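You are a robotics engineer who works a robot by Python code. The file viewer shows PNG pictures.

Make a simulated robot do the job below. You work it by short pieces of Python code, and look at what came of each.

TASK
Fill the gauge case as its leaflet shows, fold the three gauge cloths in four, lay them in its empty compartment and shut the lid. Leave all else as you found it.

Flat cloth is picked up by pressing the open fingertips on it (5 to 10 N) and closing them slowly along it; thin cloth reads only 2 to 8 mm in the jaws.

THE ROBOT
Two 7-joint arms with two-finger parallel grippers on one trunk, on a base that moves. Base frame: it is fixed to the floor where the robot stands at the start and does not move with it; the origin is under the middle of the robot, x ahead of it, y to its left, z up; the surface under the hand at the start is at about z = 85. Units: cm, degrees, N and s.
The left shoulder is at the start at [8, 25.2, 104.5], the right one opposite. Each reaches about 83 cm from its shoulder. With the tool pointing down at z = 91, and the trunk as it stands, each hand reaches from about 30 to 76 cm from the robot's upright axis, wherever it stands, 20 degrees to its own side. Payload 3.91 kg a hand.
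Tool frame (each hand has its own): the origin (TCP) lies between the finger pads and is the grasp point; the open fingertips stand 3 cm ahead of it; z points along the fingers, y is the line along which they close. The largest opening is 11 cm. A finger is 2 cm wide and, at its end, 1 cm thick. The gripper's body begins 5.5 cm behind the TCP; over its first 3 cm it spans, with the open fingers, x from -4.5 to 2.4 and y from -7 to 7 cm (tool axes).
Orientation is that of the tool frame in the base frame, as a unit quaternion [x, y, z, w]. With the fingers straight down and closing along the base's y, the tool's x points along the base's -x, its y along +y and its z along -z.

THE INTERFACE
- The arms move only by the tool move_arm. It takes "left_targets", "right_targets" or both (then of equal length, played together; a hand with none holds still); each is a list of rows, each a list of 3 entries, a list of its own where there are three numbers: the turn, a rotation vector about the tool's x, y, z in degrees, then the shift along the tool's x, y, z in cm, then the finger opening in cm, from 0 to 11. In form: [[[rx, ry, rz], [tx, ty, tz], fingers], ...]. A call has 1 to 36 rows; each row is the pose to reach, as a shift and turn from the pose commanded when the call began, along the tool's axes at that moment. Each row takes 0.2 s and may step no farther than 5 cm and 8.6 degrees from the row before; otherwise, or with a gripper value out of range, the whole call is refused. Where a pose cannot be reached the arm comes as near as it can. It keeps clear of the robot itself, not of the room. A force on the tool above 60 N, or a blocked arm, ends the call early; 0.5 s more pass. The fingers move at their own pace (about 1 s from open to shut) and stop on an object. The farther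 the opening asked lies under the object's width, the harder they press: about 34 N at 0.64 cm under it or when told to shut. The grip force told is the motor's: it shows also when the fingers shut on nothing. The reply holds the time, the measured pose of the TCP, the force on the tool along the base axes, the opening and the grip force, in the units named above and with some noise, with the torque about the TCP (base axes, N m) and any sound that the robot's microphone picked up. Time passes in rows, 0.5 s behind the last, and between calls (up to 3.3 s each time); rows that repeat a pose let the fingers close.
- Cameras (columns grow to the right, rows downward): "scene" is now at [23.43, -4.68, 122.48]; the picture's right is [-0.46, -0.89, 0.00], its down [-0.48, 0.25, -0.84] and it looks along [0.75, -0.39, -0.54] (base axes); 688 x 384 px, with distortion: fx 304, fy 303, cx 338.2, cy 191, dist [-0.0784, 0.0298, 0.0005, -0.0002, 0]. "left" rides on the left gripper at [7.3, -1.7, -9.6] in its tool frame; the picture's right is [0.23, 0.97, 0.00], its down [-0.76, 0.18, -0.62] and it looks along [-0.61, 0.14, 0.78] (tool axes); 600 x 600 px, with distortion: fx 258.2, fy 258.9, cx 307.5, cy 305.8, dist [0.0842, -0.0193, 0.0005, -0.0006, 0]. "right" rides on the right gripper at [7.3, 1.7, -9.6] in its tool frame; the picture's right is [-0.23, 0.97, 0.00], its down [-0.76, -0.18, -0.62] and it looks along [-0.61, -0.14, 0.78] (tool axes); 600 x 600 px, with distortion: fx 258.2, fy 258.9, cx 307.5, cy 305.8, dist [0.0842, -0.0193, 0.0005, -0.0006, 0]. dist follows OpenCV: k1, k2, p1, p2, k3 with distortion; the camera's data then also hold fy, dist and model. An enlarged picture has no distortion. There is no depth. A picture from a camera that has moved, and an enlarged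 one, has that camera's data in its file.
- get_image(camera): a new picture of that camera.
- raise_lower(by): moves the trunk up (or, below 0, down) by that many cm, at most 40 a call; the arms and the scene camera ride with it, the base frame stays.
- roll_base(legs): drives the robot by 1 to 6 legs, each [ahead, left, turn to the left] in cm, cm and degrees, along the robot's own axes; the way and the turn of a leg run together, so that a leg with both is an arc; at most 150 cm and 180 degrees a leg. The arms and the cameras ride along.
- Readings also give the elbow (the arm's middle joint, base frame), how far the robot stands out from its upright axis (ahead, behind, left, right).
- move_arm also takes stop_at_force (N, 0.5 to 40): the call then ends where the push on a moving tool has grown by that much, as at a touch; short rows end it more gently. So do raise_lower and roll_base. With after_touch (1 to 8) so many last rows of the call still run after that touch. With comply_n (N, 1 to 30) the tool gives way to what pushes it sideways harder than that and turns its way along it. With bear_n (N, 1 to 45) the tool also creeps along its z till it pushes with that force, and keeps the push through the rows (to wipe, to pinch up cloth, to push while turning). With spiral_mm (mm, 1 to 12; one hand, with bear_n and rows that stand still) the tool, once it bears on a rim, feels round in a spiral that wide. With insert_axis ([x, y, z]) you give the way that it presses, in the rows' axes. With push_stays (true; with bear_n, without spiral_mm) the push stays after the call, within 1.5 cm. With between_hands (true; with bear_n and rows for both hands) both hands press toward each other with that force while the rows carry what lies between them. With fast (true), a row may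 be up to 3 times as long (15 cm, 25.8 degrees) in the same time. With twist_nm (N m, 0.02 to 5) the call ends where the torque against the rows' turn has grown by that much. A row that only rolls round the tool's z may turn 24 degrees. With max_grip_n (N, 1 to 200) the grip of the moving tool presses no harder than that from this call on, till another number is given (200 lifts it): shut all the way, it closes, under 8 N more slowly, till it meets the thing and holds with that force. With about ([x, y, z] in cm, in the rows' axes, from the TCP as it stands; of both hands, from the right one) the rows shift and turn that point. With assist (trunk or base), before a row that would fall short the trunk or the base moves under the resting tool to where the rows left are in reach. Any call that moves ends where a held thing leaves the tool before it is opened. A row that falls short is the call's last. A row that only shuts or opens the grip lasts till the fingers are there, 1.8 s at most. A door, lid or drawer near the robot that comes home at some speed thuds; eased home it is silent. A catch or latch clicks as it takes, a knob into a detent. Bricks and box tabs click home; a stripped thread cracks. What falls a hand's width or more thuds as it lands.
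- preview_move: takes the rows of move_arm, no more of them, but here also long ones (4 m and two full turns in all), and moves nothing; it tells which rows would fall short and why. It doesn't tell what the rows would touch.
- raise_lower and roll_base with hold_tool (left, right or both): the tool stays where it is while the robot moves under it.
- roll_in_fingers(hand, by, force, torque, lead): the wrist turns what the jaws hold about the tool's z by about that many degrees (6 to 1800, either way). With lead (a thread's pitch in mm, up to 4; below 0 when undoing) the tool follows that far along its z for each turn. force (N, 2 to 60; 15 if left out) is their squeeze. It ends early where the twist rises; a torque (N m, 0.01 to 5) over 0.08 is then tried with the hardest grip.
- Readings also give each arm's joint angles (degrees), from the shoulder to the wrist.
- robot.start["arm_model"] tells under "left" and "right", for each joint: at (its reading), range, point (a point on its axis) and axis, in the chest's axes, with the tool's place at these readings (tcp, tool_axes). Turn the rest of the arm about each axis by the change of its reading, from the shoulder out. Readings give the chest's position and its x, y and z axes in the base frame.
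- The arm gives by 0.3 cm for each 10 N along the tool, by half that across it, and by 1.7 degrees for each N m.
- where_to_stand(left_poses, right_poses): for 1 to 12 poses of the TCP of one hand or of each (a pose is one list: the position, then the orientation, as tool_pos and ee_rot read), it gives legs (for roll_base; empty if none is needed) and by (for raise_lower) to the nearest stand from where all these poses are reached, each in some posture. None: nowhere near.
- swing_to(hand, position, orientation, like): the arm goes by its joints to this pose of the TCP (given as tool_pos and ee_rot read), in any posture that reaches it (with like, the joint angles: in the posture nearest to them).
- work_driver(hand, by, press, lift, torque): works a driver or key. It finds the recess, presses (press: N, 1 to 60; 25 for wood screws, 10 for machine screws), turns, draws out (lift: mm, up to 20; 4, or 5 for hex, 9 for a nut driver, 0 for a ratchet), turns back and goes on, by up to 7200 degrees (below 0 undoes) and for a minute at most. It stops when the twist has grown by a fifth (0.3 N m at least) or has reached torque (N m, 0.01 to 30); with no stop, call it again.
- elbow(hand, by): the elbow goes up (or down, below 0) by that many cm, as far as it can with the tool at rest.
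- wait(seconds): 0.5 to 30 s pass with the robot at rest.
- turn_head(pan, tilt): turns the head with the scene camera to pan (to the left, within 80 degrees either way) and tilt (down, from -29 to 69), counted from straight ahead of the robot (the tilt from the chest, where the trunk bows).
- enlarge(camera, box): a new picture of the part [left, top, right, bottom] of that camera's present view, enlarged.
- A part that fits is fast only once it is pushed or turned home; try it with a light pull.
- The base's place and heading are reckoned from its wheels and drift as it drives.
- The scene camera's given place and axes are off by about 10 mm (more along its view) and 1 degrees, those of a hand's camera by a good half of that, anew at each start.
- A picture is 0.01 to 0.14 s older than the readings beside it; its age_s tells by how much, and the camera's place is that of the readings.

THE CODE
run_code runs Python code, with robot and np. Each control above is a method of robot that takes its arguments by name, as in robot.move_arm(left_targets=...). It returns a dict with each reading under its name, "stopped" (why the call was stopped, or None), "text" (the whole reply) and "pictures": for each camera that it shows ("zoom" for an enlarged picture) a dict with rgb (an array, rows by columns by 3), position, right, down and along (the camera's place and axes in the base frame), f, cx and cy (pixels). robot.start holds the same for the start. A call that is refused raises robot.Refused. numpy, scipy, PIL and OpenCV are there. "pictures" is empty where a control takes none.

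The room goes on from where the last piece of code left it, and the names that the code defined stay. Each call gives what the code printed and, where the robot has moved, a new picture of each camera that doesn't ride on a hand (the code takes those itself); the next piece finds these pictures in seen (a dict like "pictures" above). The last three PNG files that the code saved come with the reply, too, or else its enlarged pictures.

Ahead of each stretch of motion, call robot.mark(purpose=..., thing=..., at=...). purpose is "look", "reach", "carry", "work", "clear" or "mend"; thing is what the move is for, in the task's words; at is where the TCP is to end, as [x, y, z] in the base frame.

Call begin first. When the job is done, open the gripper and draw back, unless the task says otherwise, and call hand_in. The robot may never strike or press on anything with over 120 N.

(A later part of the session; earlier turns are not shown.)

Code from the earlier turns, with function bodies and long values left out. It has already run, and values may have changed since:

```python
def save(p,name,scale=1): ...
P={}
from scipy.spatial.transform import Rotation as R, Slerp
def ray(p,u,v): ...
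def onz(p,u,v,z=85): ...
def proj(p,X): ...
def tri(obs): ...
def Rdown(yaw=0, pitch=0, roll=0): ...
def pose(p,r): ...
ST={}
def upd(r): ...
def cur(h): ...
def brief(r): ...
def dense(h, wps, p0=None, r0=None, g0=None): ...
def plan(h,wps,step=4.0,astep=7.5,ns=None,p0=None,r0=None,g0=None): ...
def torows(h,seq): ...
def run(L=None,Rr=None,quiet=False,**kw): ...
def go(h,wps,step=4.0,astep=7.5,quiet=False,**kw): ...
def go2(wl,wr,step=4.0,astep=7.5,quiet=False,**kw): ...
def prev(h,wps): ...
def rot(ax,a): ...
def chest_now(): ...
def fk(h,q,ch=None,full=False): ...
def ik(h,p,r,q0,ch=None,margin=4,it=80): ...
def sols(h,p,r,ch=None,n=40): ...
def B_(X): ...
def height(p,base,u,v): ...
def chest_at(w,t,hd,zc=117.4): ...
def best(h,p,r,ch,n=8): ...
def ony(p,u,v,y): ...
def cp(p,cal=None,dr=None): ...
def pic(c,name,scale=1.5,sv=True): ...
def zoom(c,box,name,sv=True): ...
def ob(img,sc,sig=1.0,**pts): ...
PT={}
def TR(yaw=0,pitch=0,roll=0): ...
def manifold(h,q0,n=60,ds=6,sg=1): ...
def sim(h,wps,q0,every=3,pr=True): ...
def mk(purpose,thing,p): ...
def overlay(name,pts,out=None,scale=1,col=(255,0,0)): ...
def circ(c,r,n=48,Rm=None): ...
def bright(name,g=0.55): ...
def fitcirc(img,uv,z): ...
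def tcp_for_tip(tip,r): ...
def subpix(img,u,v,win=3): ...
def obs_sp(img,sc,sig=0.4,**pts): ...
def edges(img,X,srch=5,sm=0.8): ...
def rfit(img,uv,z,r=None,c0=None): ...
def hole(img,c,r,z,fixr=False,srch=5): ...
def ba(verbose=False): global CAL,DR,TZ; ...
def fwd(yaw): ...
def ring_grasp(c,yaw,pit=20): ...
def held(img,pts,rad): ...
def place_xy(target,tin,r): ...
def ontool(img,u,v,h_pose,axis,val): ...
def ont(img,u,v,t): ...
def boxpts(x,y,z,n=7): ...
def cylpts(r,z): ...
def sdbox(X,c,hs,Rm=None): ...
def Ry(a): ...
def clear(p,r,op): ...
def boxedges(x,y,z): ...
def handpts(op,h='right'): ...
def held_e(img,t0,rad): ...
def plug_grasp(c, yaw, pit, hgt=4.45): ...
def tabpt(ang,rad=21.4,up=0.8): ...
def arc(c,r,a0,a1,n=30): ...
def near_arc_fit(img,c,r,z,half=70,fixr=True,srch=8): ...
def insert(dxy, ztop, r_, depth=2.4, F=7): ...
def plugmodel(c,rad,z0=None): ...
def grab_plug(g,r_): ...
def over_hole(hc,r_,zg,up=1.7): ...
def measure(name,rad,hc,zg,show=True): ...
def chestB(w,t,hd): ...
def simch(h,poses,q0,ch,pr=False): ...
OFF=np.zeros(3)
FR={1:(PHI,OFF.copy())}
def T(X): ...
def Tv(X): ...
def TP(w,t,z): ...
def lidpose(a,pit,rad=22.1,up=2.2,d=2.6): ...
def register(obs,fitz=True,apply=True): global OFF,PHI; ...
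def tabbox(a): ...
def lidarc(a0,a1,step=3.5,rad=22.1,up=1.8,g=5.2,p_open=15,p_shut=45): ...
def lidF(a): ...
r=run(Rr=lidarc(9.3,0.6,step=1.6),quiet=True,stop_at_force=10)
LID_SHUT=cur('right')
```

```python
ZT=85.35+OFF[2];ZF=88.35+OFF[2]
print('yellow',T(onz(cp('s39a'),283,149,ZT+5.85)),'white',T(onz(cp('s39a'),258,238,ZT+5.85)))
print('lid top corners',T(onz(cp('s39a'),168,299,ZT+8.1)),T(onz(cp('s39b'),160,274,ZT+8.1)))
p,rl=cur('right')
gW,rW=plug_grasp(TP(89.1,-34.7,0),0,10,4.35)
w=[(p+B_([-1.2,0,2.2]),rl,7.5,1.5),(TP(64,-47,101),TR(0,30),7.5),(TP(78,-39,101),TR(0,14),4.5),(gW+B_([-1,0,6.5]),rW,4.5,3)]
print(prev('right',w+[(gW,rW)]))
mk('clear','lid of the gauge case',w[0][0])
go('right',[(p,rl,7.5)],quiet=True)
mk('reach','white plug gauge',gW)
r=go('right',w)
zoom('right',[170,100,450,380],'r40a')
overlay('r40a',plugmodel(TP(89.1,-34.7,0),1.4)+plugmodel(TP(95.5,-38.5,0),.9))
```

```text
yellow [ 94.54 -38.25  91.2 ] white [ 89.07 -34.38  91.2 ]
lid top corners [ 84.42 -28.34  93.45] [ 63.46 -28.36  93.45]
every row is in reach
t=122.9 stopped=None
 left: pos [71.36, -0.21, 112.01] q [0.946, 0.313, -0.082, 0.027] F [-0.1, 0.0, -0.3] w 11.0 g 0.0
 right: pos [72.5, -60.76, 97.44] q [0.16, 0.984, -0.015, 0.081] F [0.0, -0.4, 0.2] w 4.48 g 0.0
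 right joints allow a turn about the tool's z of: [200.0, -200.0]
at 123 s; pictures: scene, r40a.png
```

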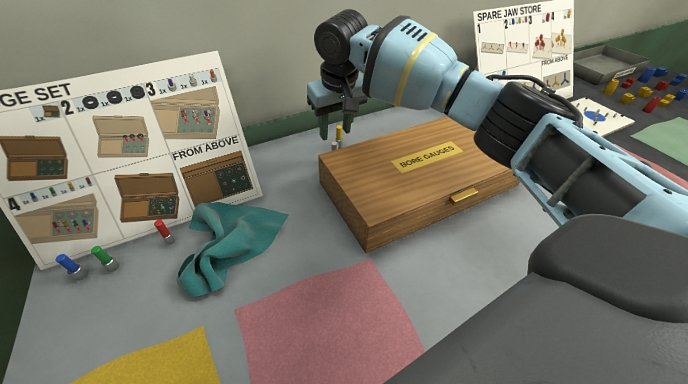

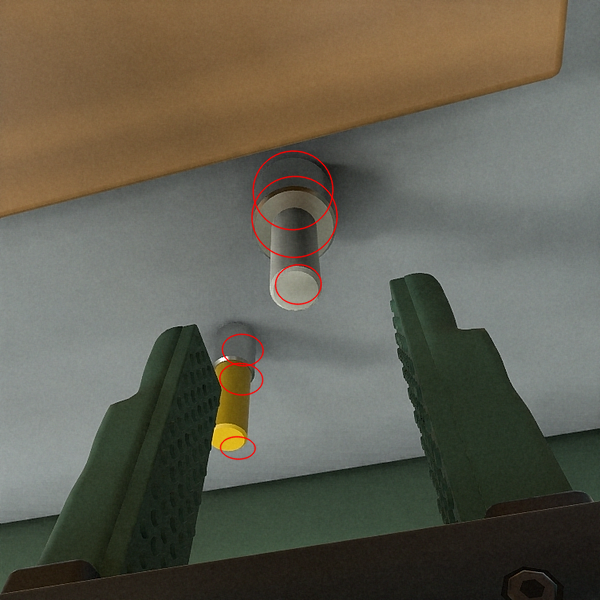

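```python
cW=onz(cp('r40a'),295,291,ZT+5.85);cY=onz(cp('r40a'),228,439,ZT+5.85);print(T(cW),T(cY),T(tri([(cp('r40a'),228,439),(cp('s39a'),283,149)])[0]))
gW,rW=plug_grasp(cW,0,10,4.35)
go('right',[(gW+[0,0,3.5],rW,4.5,2)],quiet=True)
zgW=grab_plug(gW,rW)
SW=TP(68.5,-21.5,0);sW,_=plug_grasp(SW,0,10,4.35);sW[2]=zgW
mk('carry','white plug gauge',sW)
w=[(gW+B_([0,0.5,2.5]),rW,None,1.3),(gW+B_([-.7,9,3]),rW,None,3),(TP(84,-23.2,94.2),rW,None,3),(sW+[0,0,2.5],rW,None,3.5),(sW+[0,0,.7],rW,None,1)]
print(prev('right',w))
go('right',w,quiet=True)
r=go('right',[(sW+[0,0,-.3],rW,None,.3)],stop_at_force=4);print(T(cur('right')[0]),zgW-OFF[2])
zoom('right',[200,90,420,310],'r41a');bright('r41a',.55)
```

```text
[ 89.26 -34.82  91.2 ] [ 94.88 -38.67  91.2 ] [ 96.59 -39.28  89.63]
grip 1.42 33.3 [-0.4, -0.8, 0.0] [ 88.95 -34.77  91.23]
every row is in reach
t=130.4 stopped=stopped in row 4 (right hand): the force on the tool changed by as much as was asked; the commanded pose now lies on the row's line, as far along as the tool got
 left: pos [71.34, -0.21, 112.0] q [0.946, 0.314, -0.083, 0.027] F [0.3, 0.0, -0.3] w 11.0 g 0.1
 right: pos [57.98, -42.1, 91.34] q [0.162, 0.983, -0.013, 0.085] F [-0.2, -0.8, 0.2] w 1.42 g 34.3
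 right joints allow a turn about the tool's z of: [110.0, -250.0] | stopped in row 4 (right hand): the force on the tool changed by as much as was asked; the commanded pose now lies on the row's line, as far along as the tool got
[ 68.25 -21.51  91.17] 91.22508191307165
at 130 s; pictures: scene, r41a.png
```

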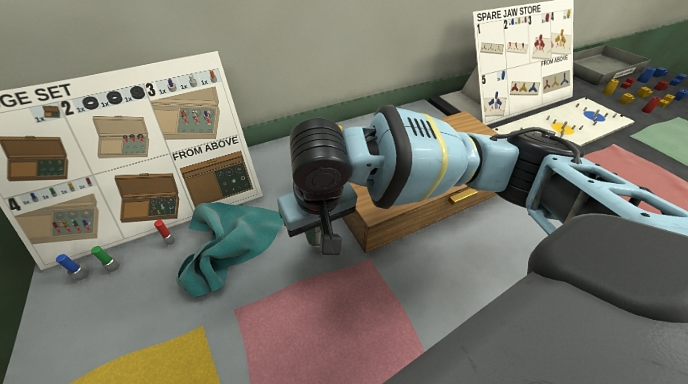

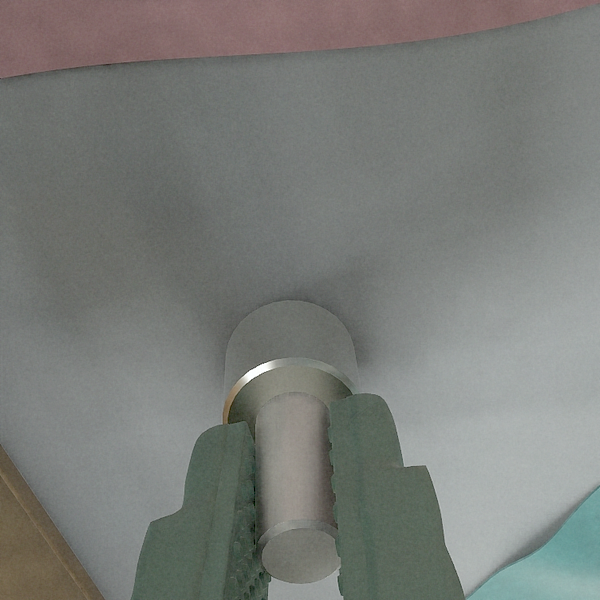

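```python
p,_=cur('right');gW2=p.copy()
mk('clear','white plug gauge',p+[0,0,5])
go('right',[(p,rW,4.5)],quiet=True)
gY,rY=plug_grasp(TP(94.6,-38.6,0),0,20,4.35)
w=[(p+[0,0,4],rW,4.5,2),(TP(73,-25,99),TR(0,12)),(TP(88,-36,99),TR(0,19)),(gY+B_([-.6,0,4.5]),rY,4.5,3)]
print(prev('right',w+[(gY,rY)]))
mk('reach','yellow plug gauge',gY)
r=go('right',w,quiet=True);print(T(cur('right')[0]),T(gY),ST['right_joint angles'])
zoom('right',[200,130,420,350],'r42a')
overlay('r42a',plugmodel(TP(94.6,-38.6,0),.9))
```

```text
every row is in reach
[ 93.62 -38.39  95.84] [ 94.09 -38.6   91.11] [99.1, 35.2, -63.0, 55.6, 62.3, -79.1, 20.9]
at 134 s; pictures: scene, r42a.png
```

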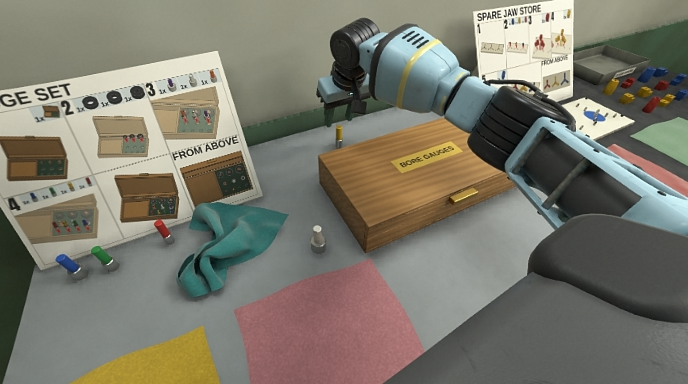

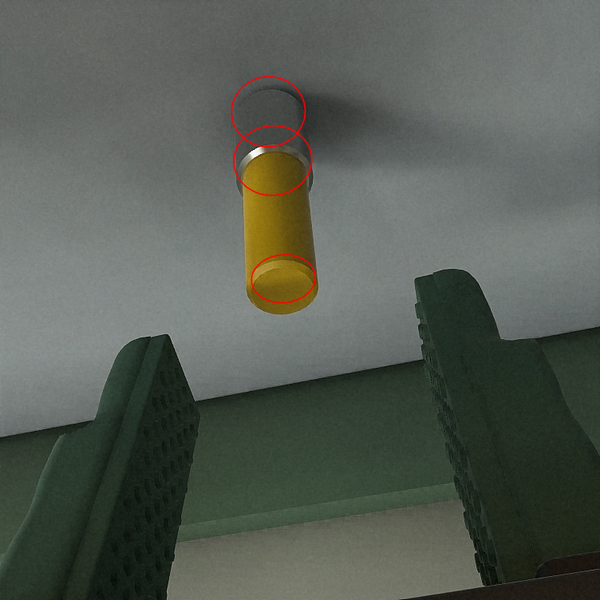

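```python
cY=onz(cp('r42a'),283,292,ZT+5.85);print(T(cY))
gY,rY=plug_grasp(cY,0,20,4.35)
zgY=grab_plug(gY,rY)
SY=TP(75,-23,0);sY,_=plug_grasp(SY,0,20,4.35);sY[2]=zgY
mk('carry','yellow plug gauge',sY)
# the hand camera trails 10 cm behind at 4 cm over the TCP, so it passes over the white plug
w=[(gY+B_([-.3,0.5,2.5]),rY,None,1.3),(TP(89.5,-28,94.5),rY,None,3),(TP(86,-23.6,94.5),rY,None,3),(sY+[0,0,2.8],rY,None,3.5),(sY+[0,0,.7],rY,None,1)]
print(prev('right',w),[round(float(clear(p_-OFF*0,r_,1.5)['leaf']),1) for p_,r_,_ in plan('right',w)[0]])
go('right',w,quiet=True)
r=go('right',[(sY+[0,0,-.3],rY,None,.25)],stop_at_force=3.5);print(T(cur('right')[0]),zgY-OFF[2])
zoom('right',[200,90,420,310],'r43a');bright('r43a',.55)
```

```text
[ 94.9  -38.67  91.2 ]
grip 1.39 33.4 [-0.2, -0.6, -0.2] [ 94.34 -38.67  91.11]
every row is in reach [16.6, 16.4, 13.8, 11.4, 9.2, 7.4, 6.9, 5.9, 7.0, 8.6, 10.5, 12.6, 12.3, 12.0, 11.8]
t=141.2 stopped=stopped in row 5 (right hand): the force on the tool changed by as much as was asked; the commanded pose now lies on the row's line, as far along as the tool got
 left: pos [71.34, -0.21, 112.02] q [0.946, 0.314, -0.083, 0.027] F [0.2, -0.2, -0.3] w 11.0 g 0.0
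 right: pos [63.44, -45.43, 91.24] q [0.161, 0.972, -0.027, 0.171] F [-0.7, -0.6, 0.0] w 1.39 g 34.1
 right joints allow a turn about the tool's z of: [140.0, -250.0] | stopped in row 5 (right hand): the force on the tool changed by as much as was asked; the commanded pose now lies on the row's line, as far along as the tool got
[ 74.48 -22.93  91.07] 91.10508191307164
at 141 s; pictures: scene, r43a.png
```

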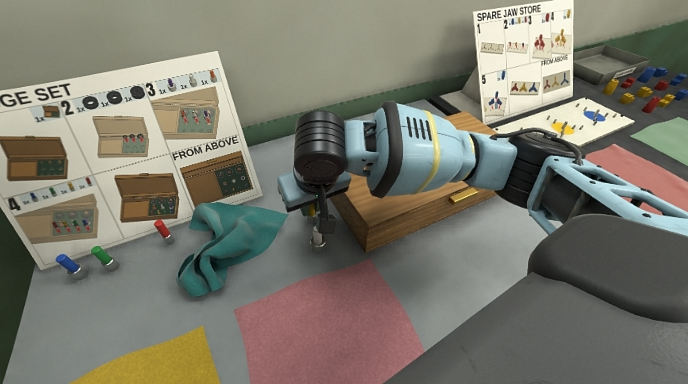

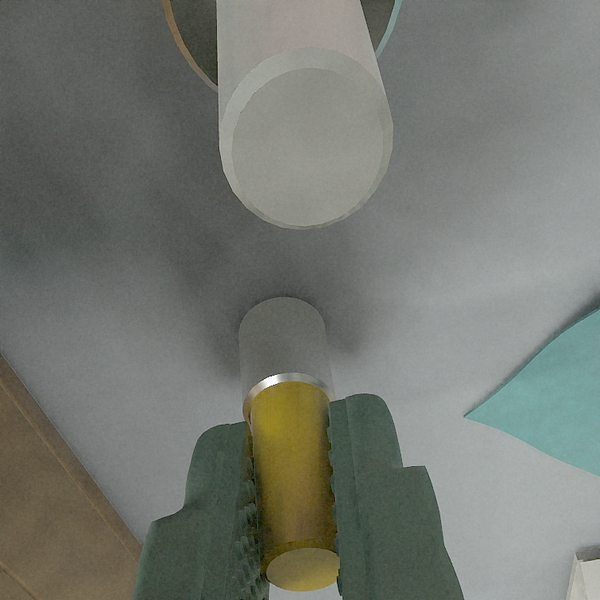

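```python
p,_=cur('right');gY2=p.copy()
mk('clear','yellow plug gauge',p+[0,0,5])
go('right',[(p,rY,3.5)],quiet=True)
pL,rL_=lidpose(0,45,22.15,2.3)
print(T(pL),T(LID_SHUT[0]))
w=[(p+[0,0,4],rY,3.5,2),(TP(71,-29,100),TR(0,24),7.5),(TP(62,-45,100),TR(0,40)),(pL+B_([-1.6,0,2.2]),rL_,7.5,2.5),(pL,rL_,7.5,1)]
print(prev('right',w))
mk('reach','lid of the gauge case',pL)
r=go('right',w[:-1],quiet=True)
r=go('right',w[-1:],stop_at_force=5);print(T(cur('right')[0]))
zoom('right',[200,140,420,360],'r44a');bright('r44a',.6)
```

```text
[ 60.56 -49.05  94.04] [ 60.62 -49.04  94.01]
right hand would fall short: row 4 (row 4: joint 4 at its end (1 is at the shoulder); short by 6.3 cm and 6.0 degrees; another posture of the arm reaches the last pose; with assist the robot looks for a place from which the rows are in reach)
t=147.9 stopped=stopped in row 7 (right hand): the force on the tool changed by as much as was asked; the commanded pose now lies on the row's line, as far along as the tool got
 left: pos [71.34, -0.17, 112.03] q [0.946, 0.314, -0.083, 0.027] F [0.1, -0.1, -0.3] w 11.0 g 0.1
 right: pos [42.52, -65.05, 95.76] q [0.147, 0.916, -0.055, 0.37] F [-1.0, 0.0, 1.4] w 7.51 g 0.0
 right joints allow a turn about the tool's z of: [110.0, -330.0] | stopped in row 7 (right hand): the force on the tool changed by as much as was asked; the commanded pose now lies on the row's line, as far along as the tool got
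[ 60.9  -48.19  95.59]
at 148 s; pictures: scene, r44a.png
```

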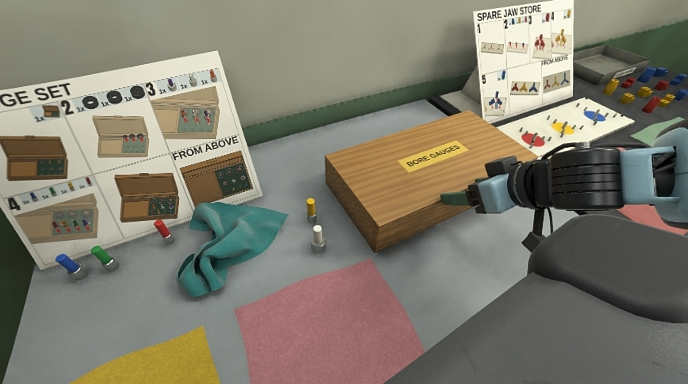

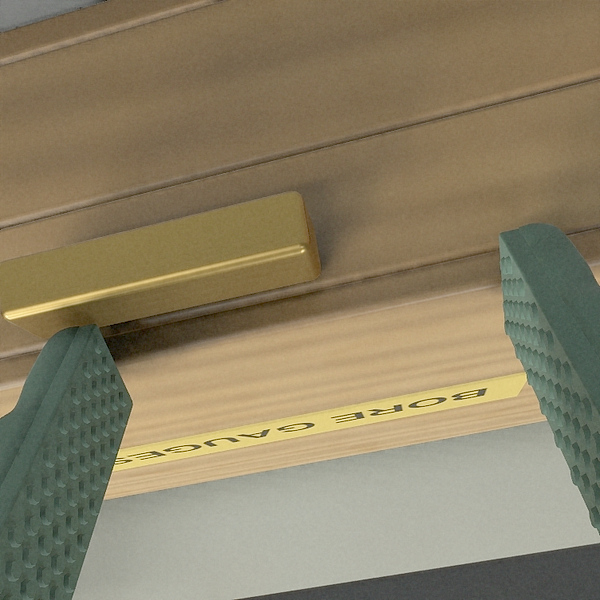

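```python
pic('scene','s44',2);zoom('scene',[290,100,550,260],'s44a');pic('right','r44')
print(ST['right_joint angles'],T(ST['right_elbow']),ST['right_wrist_torque'])
```

```text
[74.9, 108.7, -75.8, 142.7, 32.9, -40.9, 71.3] [ 25.29 -65.38 121.93] [0.1, -0.09, 0.09]
at 148 s; pictures: s44.png, s44a.png, r44.png
```

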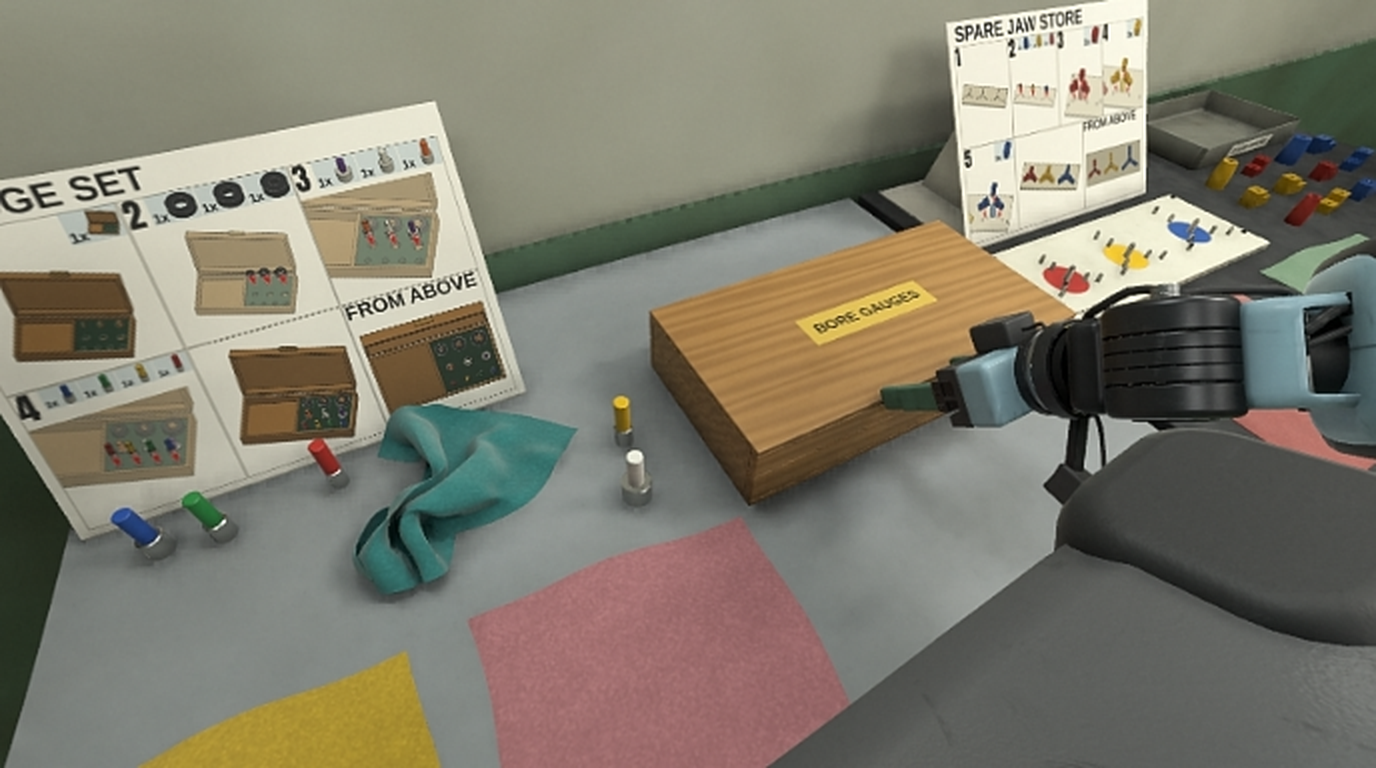

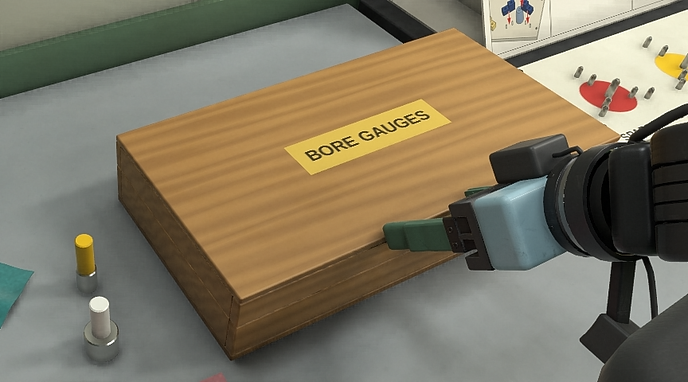

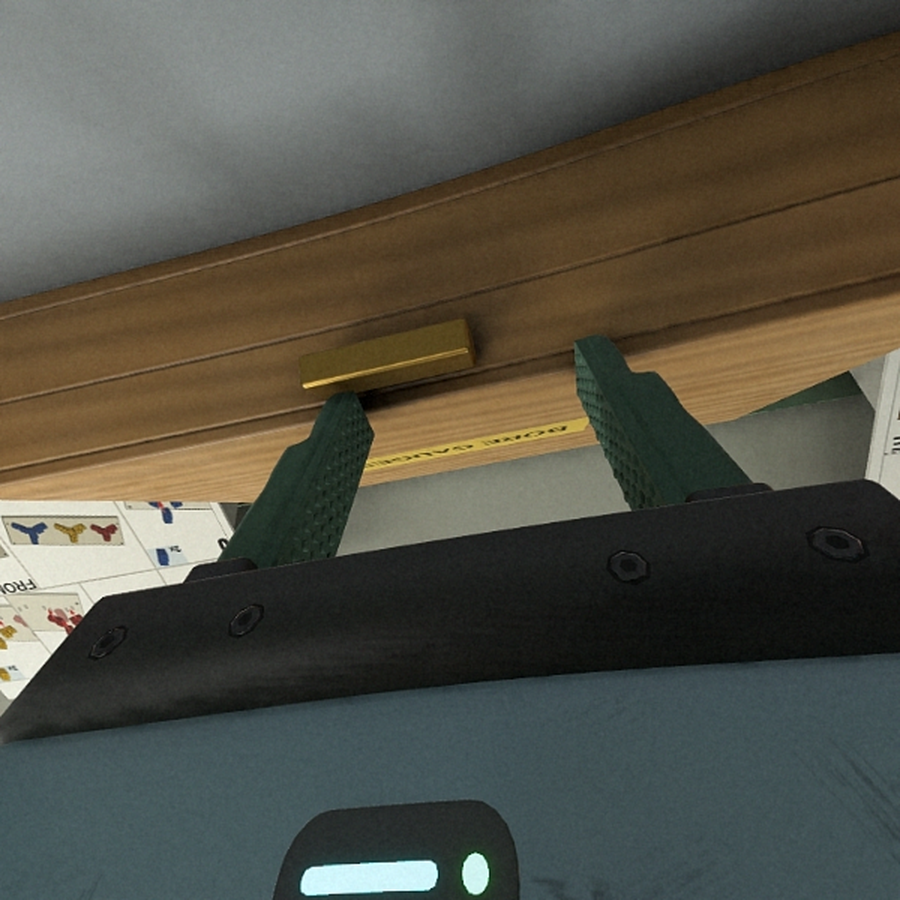

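```python
for n,(u,v) in dict(BL=(118,136),FL=(241,302),BR=(455,29),FR=(622,137)).items(): print(n,T(onz(cp('s44a'),u,v,ZT+8.1)))
print('before',T(onz(cp('s39a'),168,299,ZT+8.1)),T(onz(cp('s39b'),160,274,ZT+8.1)))
# tab: outer lower edge corners, before and now
def tabfrom(img,a,b,L=5.9):
    o,d1=ray(cp(img),*a);_,d2=ray(cp(img),*b)
    k=(d1[2]/d2[2]);s=L/np.linalg.norm(d1-k*d2);A=o+s*d1;B=o+s*k*d2;return T(A),T(B)
print('now  ',tabfrom('r44',(466/1.5,318/1.5),(298/1.5,356/1.5)),tabfrom('r44',(472/1.5,349/1.5),(303/1.5,387/1.5)))
print('before',tabfrom('r39a',(455,256),(140,323)),tabfrom('r39a',(461,316),(147,376)))
for im,pts in(('r44',[(0,300/1.5),(899/1.5,30/1.5)]),):print([T(onz(cp(im),u,v,ZT)) for u,v in pts])
print([T(onz(cp('r39a'),u,v,ZT)) for u,v in[(0,108),(385,0)]])
```

```text
BL [ 83.37 -29.62  93.45]
FL [ 62.6  -29.84  93.45]
BR [ 83.91 -69.81  93.45]
FR [ 63.39 -70.25  93.45]
before [ 84.42 -28.34  93.45] [ 63.46 -28.36  93.45]
now   (array([ 61.87, -47.63,  91.42]), array([ 61.83, -53.53,  91.42])) (array([ 61.76, -47.6 ,  92.52]), array([ 61.84, -53.5 ,  92.52]))
before (array([ 62.18, -46.08,  91.49]), array([ 62.11, -51.98,  91.49])) (array([ 62.52, -46.14,  92.49]), array([ 62.22, -52.03,  92.49]))
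[array([ 63.49, -67.32,  85.35]), array([ 63.1 , -33.38,  85.35])]
[array([ 63.75, -55.09,  85.35]), array([ 63.67, -46.3 ,  85.35])]
at 148 s; pictures: none, as the robot has not moved
```

```python
CS=np.array([-.35,-1.52,0])   # shift of the case in the bench frame
HINGE=np.array([84.55,-49.05,89.9])+CS
_run=run
def run(L=None,Rr=None,quiet=False,check=True,**kw):
    if check:
        n=max(len(L or []),len(Rr or []));a={}
        for h,s in(('left',L),('right',Rr)):
            if s:
                s=s+[s[-1]]*(n-len(s));idx=np.unique(np.linspace(0,n-1,min(n,36)).round().astype(int));a[h+'_targets']=torows(h,[s[i] for i in idx])
        t=robot.preview_move(**a)['text']
        if 'every row is in reach' not in t: raise RuntimeError(t)
    r=_run(L,Rr,quiet,**kw)
    if quiet:
        ex=[x for x in r['text'].split('\n') if any(k in x for k in('short','heard','stopped'))]
        if ex: print(ex)
    return r
p,rl=cur('right')
pL,rL_=lidpose(0,42,22.2,2.3);print(T(pL))
mk('mend','lid of the gauge case',pL)
w=[(p+B_([-.35,-.3,.4]),TR(0,42),7.5,1),(pL+B_([-.1,0,1.9]),rL_,7.5,1.2),(pL+B_([-.15,0,.8]),rL_,7.5,.6),(pL,rL_,7.5,.5)]
r=go('right',w,stop_at_force=4);print(T(cur('right')[0]))
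zoom('right',[200,140,420,360],'r45a');bright('r45a',.6)
```

```text
[ 60.26 -50.57  94.13]
t=150.2 stopped=None
 left: pos [71.34, -0.21, 112.03] q [0.946, 0.314, -0.083, 0.027] F [0.0, -0.2, -0.4] w 11.0 g 0.0
 right: pos [41.18, -67.08, 94.25] q [0.153, 0.921, -0.063, 0.353] F [-1.0, -0.5, -0.2] w 7.49 g 0.0
 right joints allow a turn about the tool's z of: [120.0, -340.0]
[ 60.28 -50.54  94.08]
at 150 s; pictures: scene, r45a.png
```

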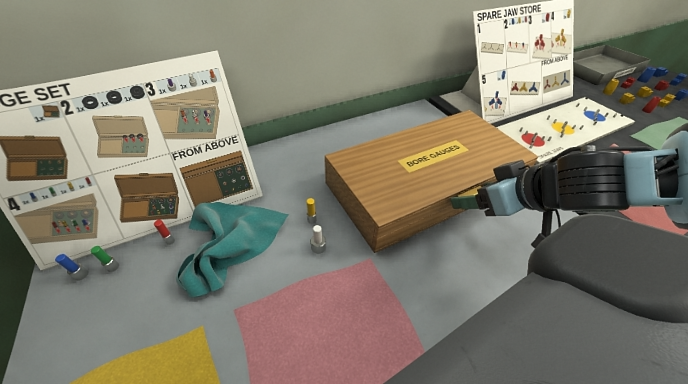

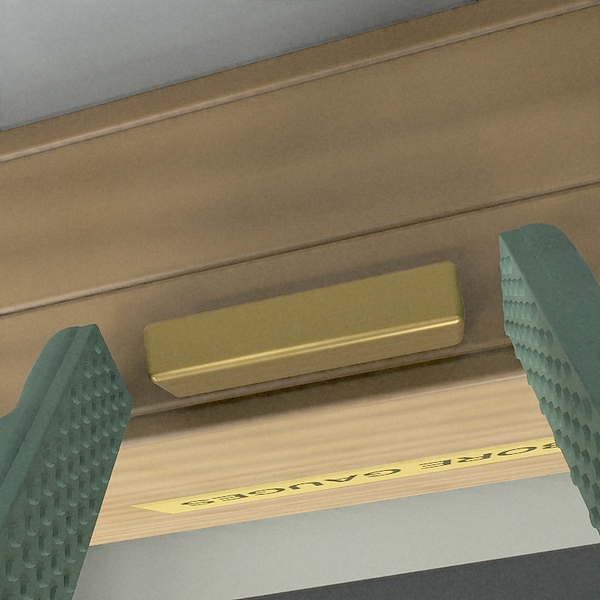

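```python
def lidarc(a0,a1,step=3.5,g=5.2):
    n=int(np.ceil(abs(a1-a0)/step));return [(*lidpose(a,42+(15-42)*a/101,22.2-.05*a/101,2.3-.5*a/101),g) for a in np.linspace(a0,a1,n+1)[1:]]
p,rl=cur('right')
mk('work','lid of the gauge case',lidpose(101,15)[0])
go('right',[(p,rL_,5.2),(p,rL_,5.2)],quiet=True,check=False);print(ST['right_gripper_width'],ST['right_contact_force'])
r=run(Rr=lidarc(0,6,2)+lidarc(6,45,4),quiet=True);lidF(45)
zoom('right',[200,140,420,360],'r46a');bright('r46a',.6)
```

```text
5.99 [0.0, -1.0, 0.1]
a 45 radial 2.9 opening -2.4 side -0.4 w 5.98 q [71.7, 91.1, -30.0, 120.0, 83.1, -80.5, 34.3]
at 154 s; pictures: scene, r46a.png
```

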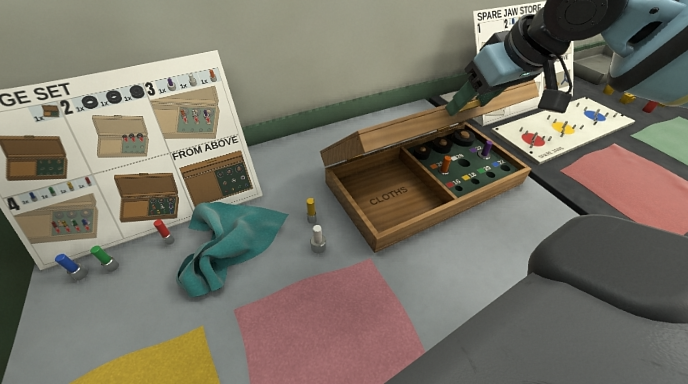

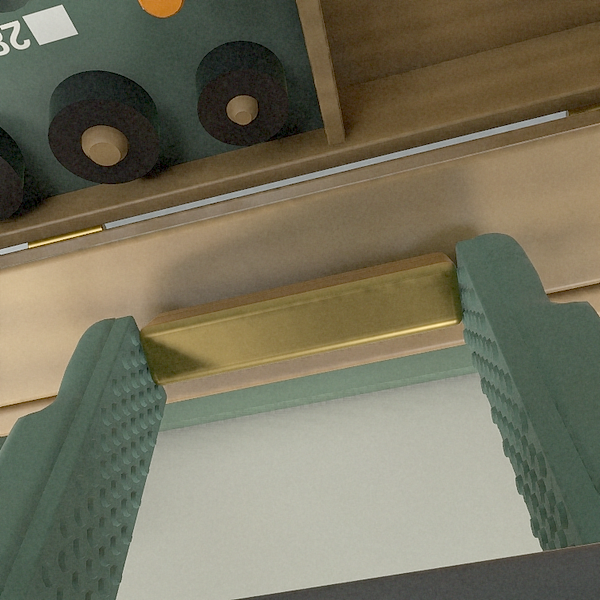

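```python
r=run(Rr=lidarc(45,92,4)+lidarc(92,97,1.7)+lidarc(97,100.3,.55),quiet=True);lidF(100)
zoom('right',[200,140,420,360],'r47a');bright('r47a',.6)
```

```text
a 100 radial 3.4 opening 0.0 side 5.4 w 5.98 q [114.2, 39.8, -47.5, 46.2, 57.5, -103.7, 2.8]
at 158 s; pictures: scene, r47a.png
```

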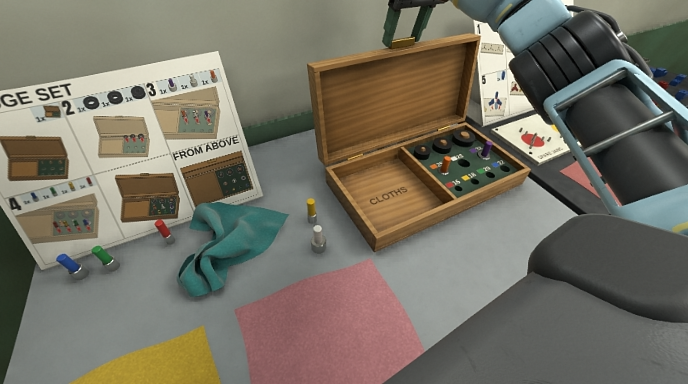

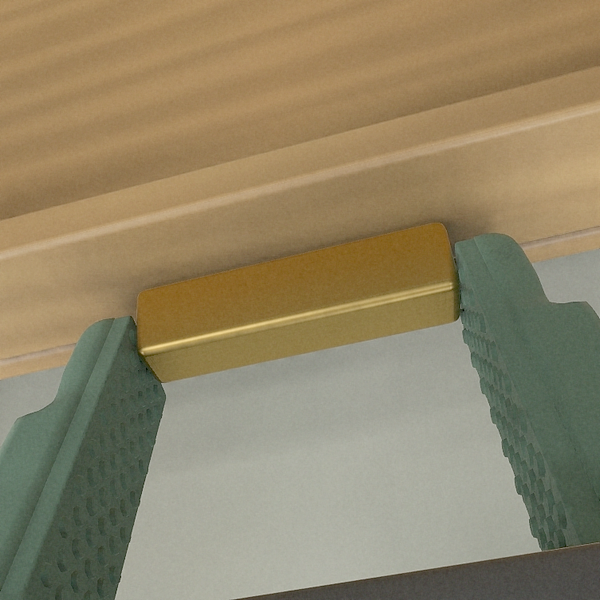

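```python
PLUGS={'white':(68.5,-21.5,85.35),'yellow':(75,-22.95,85.35),'red':(82.2,4.1,85.35),'green':(80.95,14.3,85.35),'blue':(81.7,19.7,85.35),'orange':(73.05+CS[0],-52.4+CS[1],86.15),'purple':(73.1+CS[0],-65.05+CS[1],86.15)}
LIDOPEN=True
def clear(p,r,op,h='right',skip=()):
    X=T(p+r.apply(handpts(op,h)));d={}
    if LIDOPEN: d['lid']=sdbox(X,np.array([84.5,-49,90.0])+CS+Ry(11)@[1.8,0,10.5],[1.8,20.7,10.5],Ry(11)).min()
    d['case']=sdbox(X,np.array([73.9,-49,87.5 if LIDOPEN else 89.4])+CS,[10.6,20.7,2.3 if LIDOPEN else 4.1]).min()
    d['leaf']=sdbox(X,np.array([86.2,5.2,85.35])+Ry(29)@[1,0,15],[1,21.2,15],Ry(29)).min()
    for k,v in PLUGS.items():
        if k not in skip:d[k]=sdbox(X,np.array(v)+[0,0,3],[.75,.75,2.9]).min()
    return {k:v for k,v in d.items() if k not in skip}
def chk(h,w,skip=()):
    m={}
    for p_,r_,g_ in plan(h,w,step=1.5)[0]:
        for k,v in clear(p_,r_,g_,h,skip).items(): m[k]=min(m.get(k,99),round(float(v),1))
    print('clear',{k:v for k,v in m.items() if v<5});return min(m.values())
p,rl=cur('right')
mk('clear','lid of the gauge case',p+[0,0,3])
go('right',[(p,rl,7.5)],quiet=True,check=False)
w=[(p+B_([-.8,0,2.6]),rl,7.5,1.5),(TP(82,-46,115),TR(0,15),7.5),(TP(73,-30,104),TR(0,12),4.5),(gW2+B_([0,-.5,6.5]),rW,4.5),(gW2+[0,0,4.5],rW,4.5,2)]
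chk('right',w)
mk('reach','white plug gauge',gW2)
r=go('right',w,quiet=True)
zoom('right',[200,130,420,350],'r48a')
overlay('r48a',plugmodel(TP(68.5,-21.5,0),1.4)+plugmodel(TP(75,-22.95,0),.9))
```

```text
clear {'lid': 1.9, 'white': 2.0, 'yellow': 4.8}
at 163 s; pictures: scene, r48a.png
```

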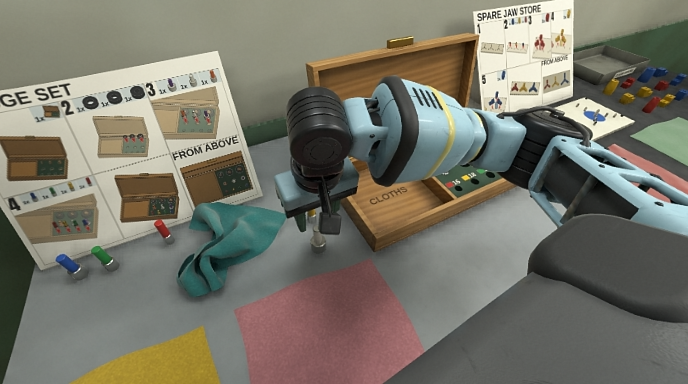

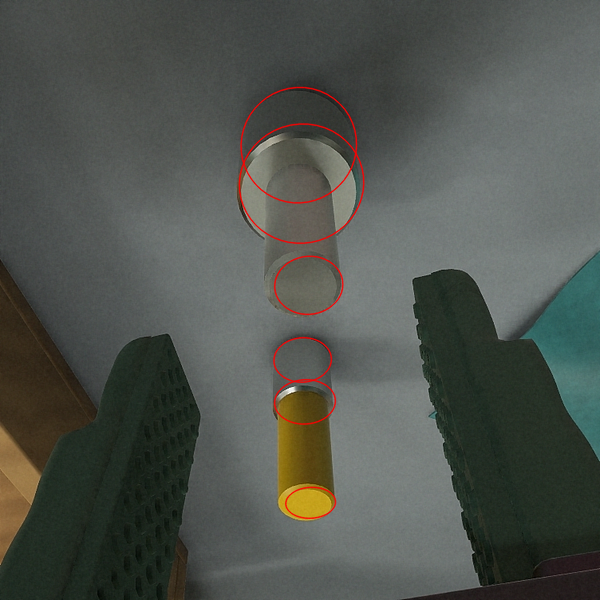

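```python
zg=grab_plug(gW2+B_([0,-.06,0.03]),rW);PLUGS.pop('white')
rI=TR(-8,10);hc=TP(73.1+CS[0],-58.55+CS[1],0);hc[2]=ZF;q=over_hole(hc,rI,zg)
mk('carry','white plug gauge',q-[0,0,3.9])
w=[(gW2+[0,0,3],rW,None,1.5),(gW2+B_([0,-2,7.5]),None),(TP(70,-45,100.3),TR(-4,10)),(q+B_([-.5,1,4]),rI),(q+[0,0,2],rI,None,2),(q,rI,None,2)]
chk('right',w)
go('right',w,quiet=True)
d=measure('r49a',1.4,hc,zg)
```

```text
grip 1.42 34.0 [0.3, -0.1, 0.2] [ 68.26 -21.57  91.28]
clear {'case': 3.0, 'yellow': 4.5, 'orange': 4.4, 'purple': 4.7}
foot [ 72.78 -60.22  89.95] 0.004 axis guess [ 72.78 -60.15  94.3 ] hole [ 72.69 -59.99  88.35] 0.021 diff [-0.21  0.16]
at 169 s; pictures: scene, r49a.png
```

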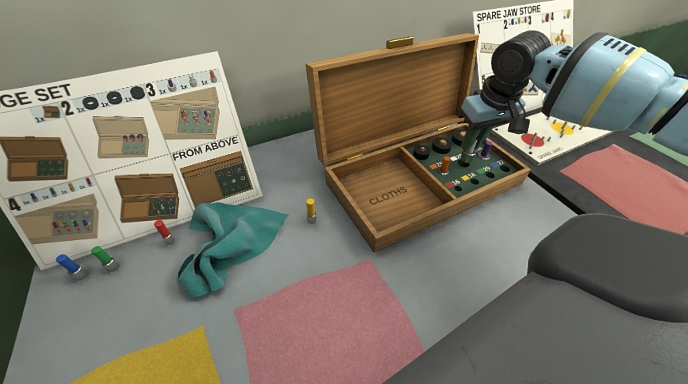

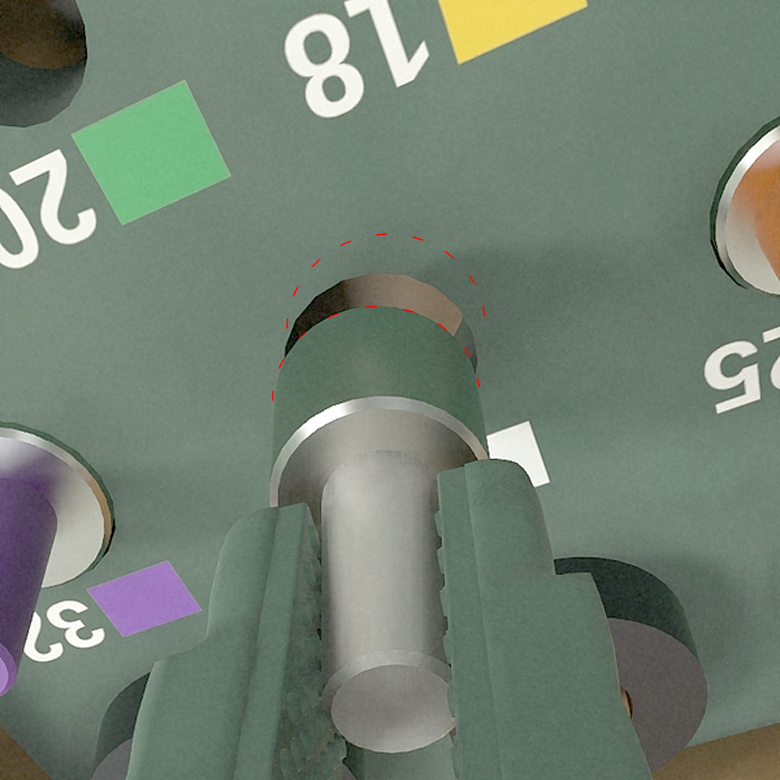

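```python
hc=TP(73.4,-60.2,0);hc[2]=ZF
d=measure('r49a',1.4,hc,zg)
print(near_arc_fit('r49a',hc,1.42,ZF,fixr=False)[1:])
pic('right','r49')
for n,(u,v) in dict(pu1=(86,590),pu2=(167,560),pu3=(202,610),pu4=(124,636),wh2=(529,421),wh3=(550,482)).items(): print(n,T(onz(cp('r49a'),u/1.3,v/1.3,ZF)),R.from_euler('z',-FR[1][0],degrees=True).apply(PT[n]))
```

```text
foot [ 72.78 -60.23  89.95] 0.004 axis guess [ 72.78 -60.15  94.3 ] hole [ 73.17 -60.26  88.35] 0.005 diff [ 0.27 -0.1 ]
(np.float64(1.4448921153230072), np.float64(0.016932057928077837))
pu1 [ 75.18 -66.51  88.35] [ 75.07 -64.79  88.09]
pu2 [ 75.14 -64.9   88.35] [ 75.09 -63.16  88.16]
pu3 [ 76.37 -64.88  88.35] [ 76.19 -63.18  88.34]
pu4 [ 76.38 -66.47  88.35] [ 76.18 -64.76  88.36]
wh2 [ 74.88 -58.46  88.35] [ 74.8  -56.7   88.36]
wh3 [ 76.1  -58.44  88.35] [ 76.02 -56.69  88.34]
at 169 s; pictures: r49a.png, r49.png
```

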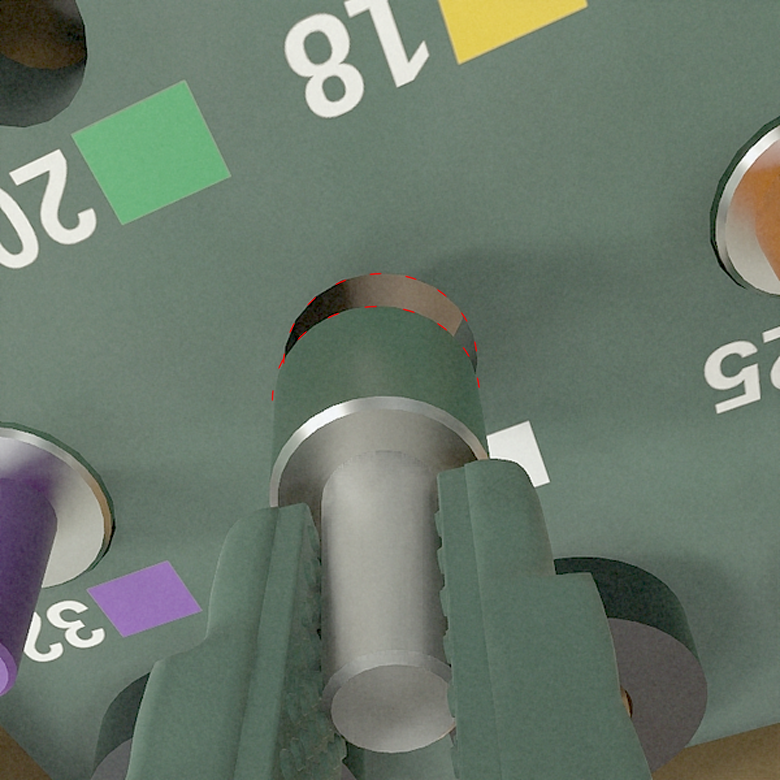

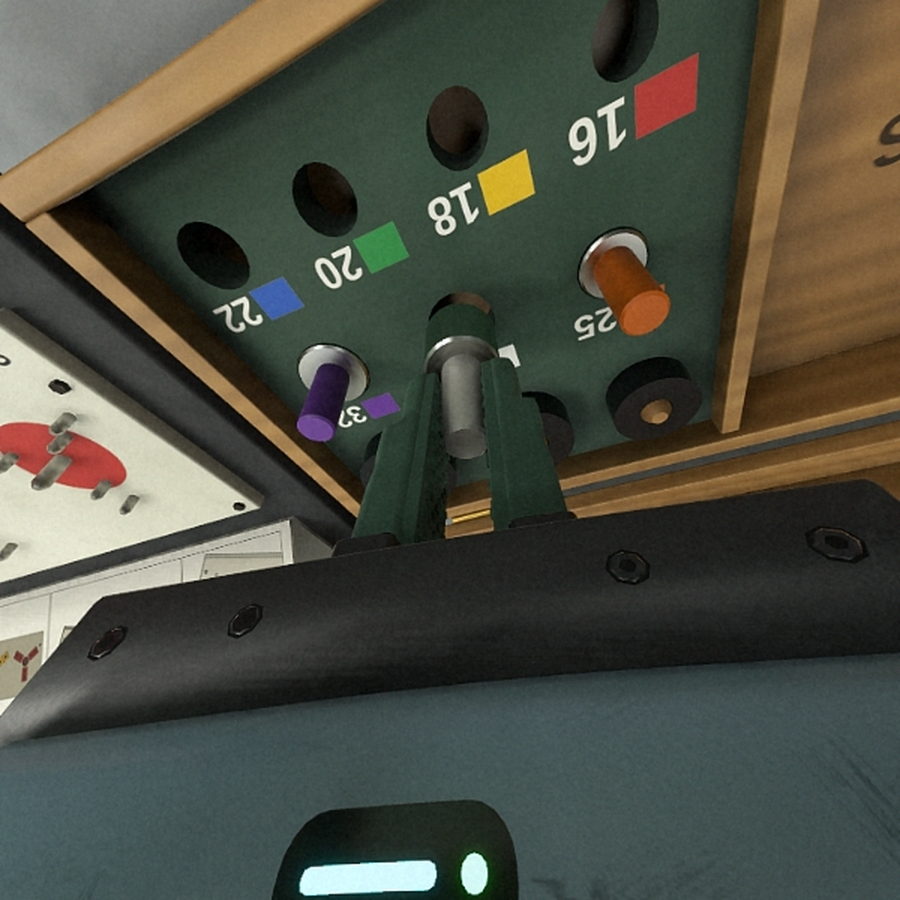

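```python
H2={}
for n,t_ in((16,-51.55),(18,-56.25),(20,-60.95),(22,-65.65)):
    c0=TP(67.4+.1,t_-1.73,0);c,r_,e=hole('r49',c0,n/20+.02,ZF,srch=6);H2[n]=T(c);print(n,T(c),round(r_,3),round(e,3))
insert(d,zg+ZF-ZT,rI)
zoom('right',[200,90,420,310],'r50a');bright('r50a',.55)
```

```text
16 [ 67.34 -53.47  88.35] 0.821 0.007
18 [ 67.39 -58.17  88.35] 0.919 0.001
20 [ 67.46 -62.86  88.35] 1.009 0.001
22 [ 67.52 -67.54  88.35] 1.103 0.001
sunk 2.14 [ 72.84 -60.12  92.14] [ 72.92 -60.14  94.28] [-0.6, -0.6, 4.6] None
at 172 s; pictures: scene, r50a.png
```

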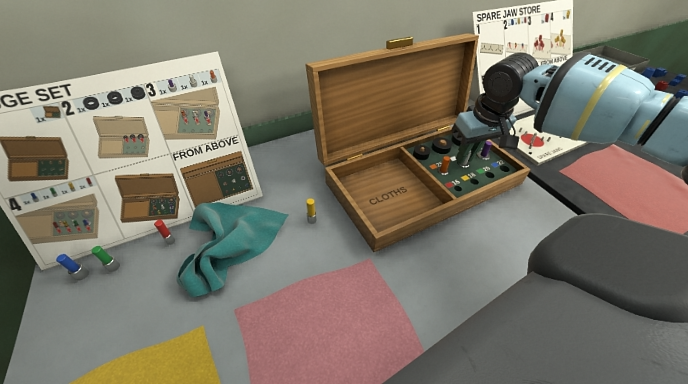

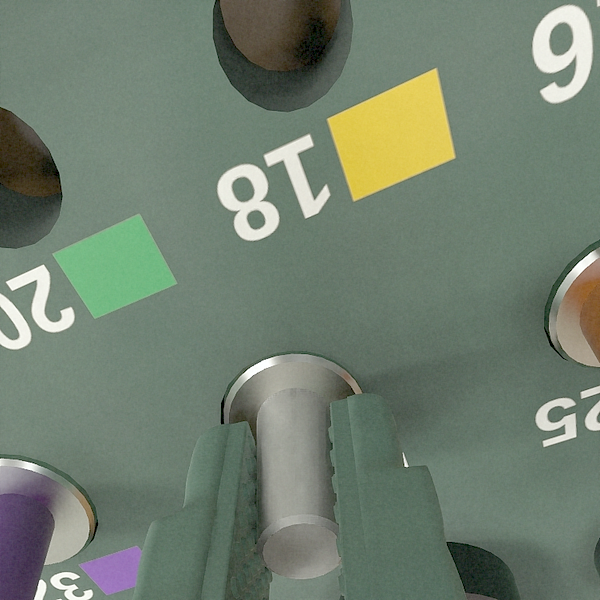

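```python
CS=np.array([0.,-1.8,0]);PLUGS.update(white=(73.15,-60.25,86.15),orange=(73.1,-54.15,86.15),purple=(73.2,-66.8,86.15))
p,_=cur('right')
mk('clear','white plug gauge',p+[0,0,5])
go('right',[(p,rI,3.0)],quiet=True,check=False)
gY,rY=plug_grasp(TP(75,-23.0,0),0,10,4.35)
w=[(p+[0,0,4.5],rI,3.0,2.3),(TP(72.5,-56,99),TR(-7,10),4.5),(TP(74.5,-29,99),TR(-1,10)),(gY+[0,0,4.5],rY,4.5,3)]
chk('right',w,skip=('white',))
mk('reach','yellow plug gauge',gY)
r=go('right',w,quiet=True)
zoom('right',[200,130,420,350],'r51a')
overlay('r51a',plugmodel(TP(75,-23,0),.9))
```

```text
clear {'case': 0.6, 'yellow': 1.9, 'orange': 1.8, 'purple': 2.6}
at 176 s; pictures: scene, r51a.png
```

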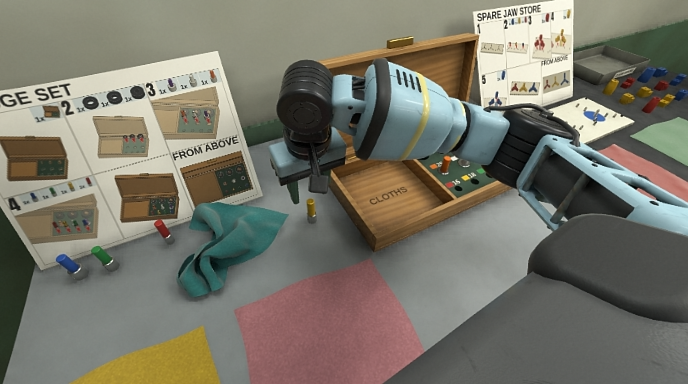

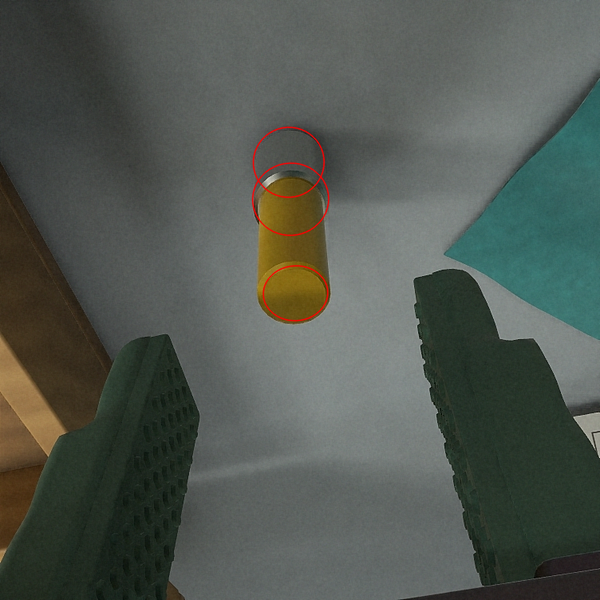

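```python
def measure(name,rad,hc,zg,srch=14):
    zoom('right',[220,130,400,310],name)
    p,rr_=cur('right');zb=p[2]-(zg-ZT)
    ax=p+rr_.apply([0,0,1.5])
    cb,_,e1=near_arc_fit(name,ax,rad,zb+.1,half=60,srch=9)
    ch,_,e2=near_arc_fit(name,hc,rad+.02,ZF,half=75,srch=srch)
    d=ch-cb;d[2]=0
    print('foot',T(cb),round(e1,3),'axis guess',T(ax),'hole',T(ch),round(e2,3),'diff',Tv(d)[:2])
    sv=P[name]['rgb'];P[name]['rgb']=(255*(sv/255.)**.55).astype(np.uint8)
    o=cp(name)['position'];az=np.degrees(np.arctan2(o[1]-cb[1],o[0]-cb[0]))
    overlay(name,[x for a in range(-80,81,20) for x in (arc(cb,rad,az+a-3,az+a+3,3),arc(ch,rad+.02,az+a-3,az+a+3,3))],scale=1.3);P[name]['rgb']=sv
    return d
zg=grab_plug(gY+B_([0,-.04,0]),rY);PLUGS.pop('yellow')
rI=TR(-8,10);hc=TP(*H2[18]);q=over_hole(hc,rI,zg)
mk('carry','yellow plug gauge',q-[0,0,3.9])
w=[(gY+[0,0,3],rY,None,1.5),(gY+B_([-1,-1.5,7]),None),(TP(68,-45,99),TR(-5,10)),(q+B_([0,2,2.5]),rI),(q,rI,None,2)]
chk('right',w)
go('right',w,quiet=True)
d=measure('r52a',.9,hc,zg)
```

```text
grip 1.39 34.5 [-0.1, 0.3, 1.4] [ 74.69 -22.99  91.22]
clear {'case': 3.0, 'orange': 4.5, 'white': 4.0}
foot [ 67.25 -58.22  90.25] 0.005 axis guess [ 67.22 -58.14  94.54] hole [ 67.29 -58.08  88.35] 0.004 diff [0.04 0.14]
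at 182 s; pictures: scene, r52a.png
```

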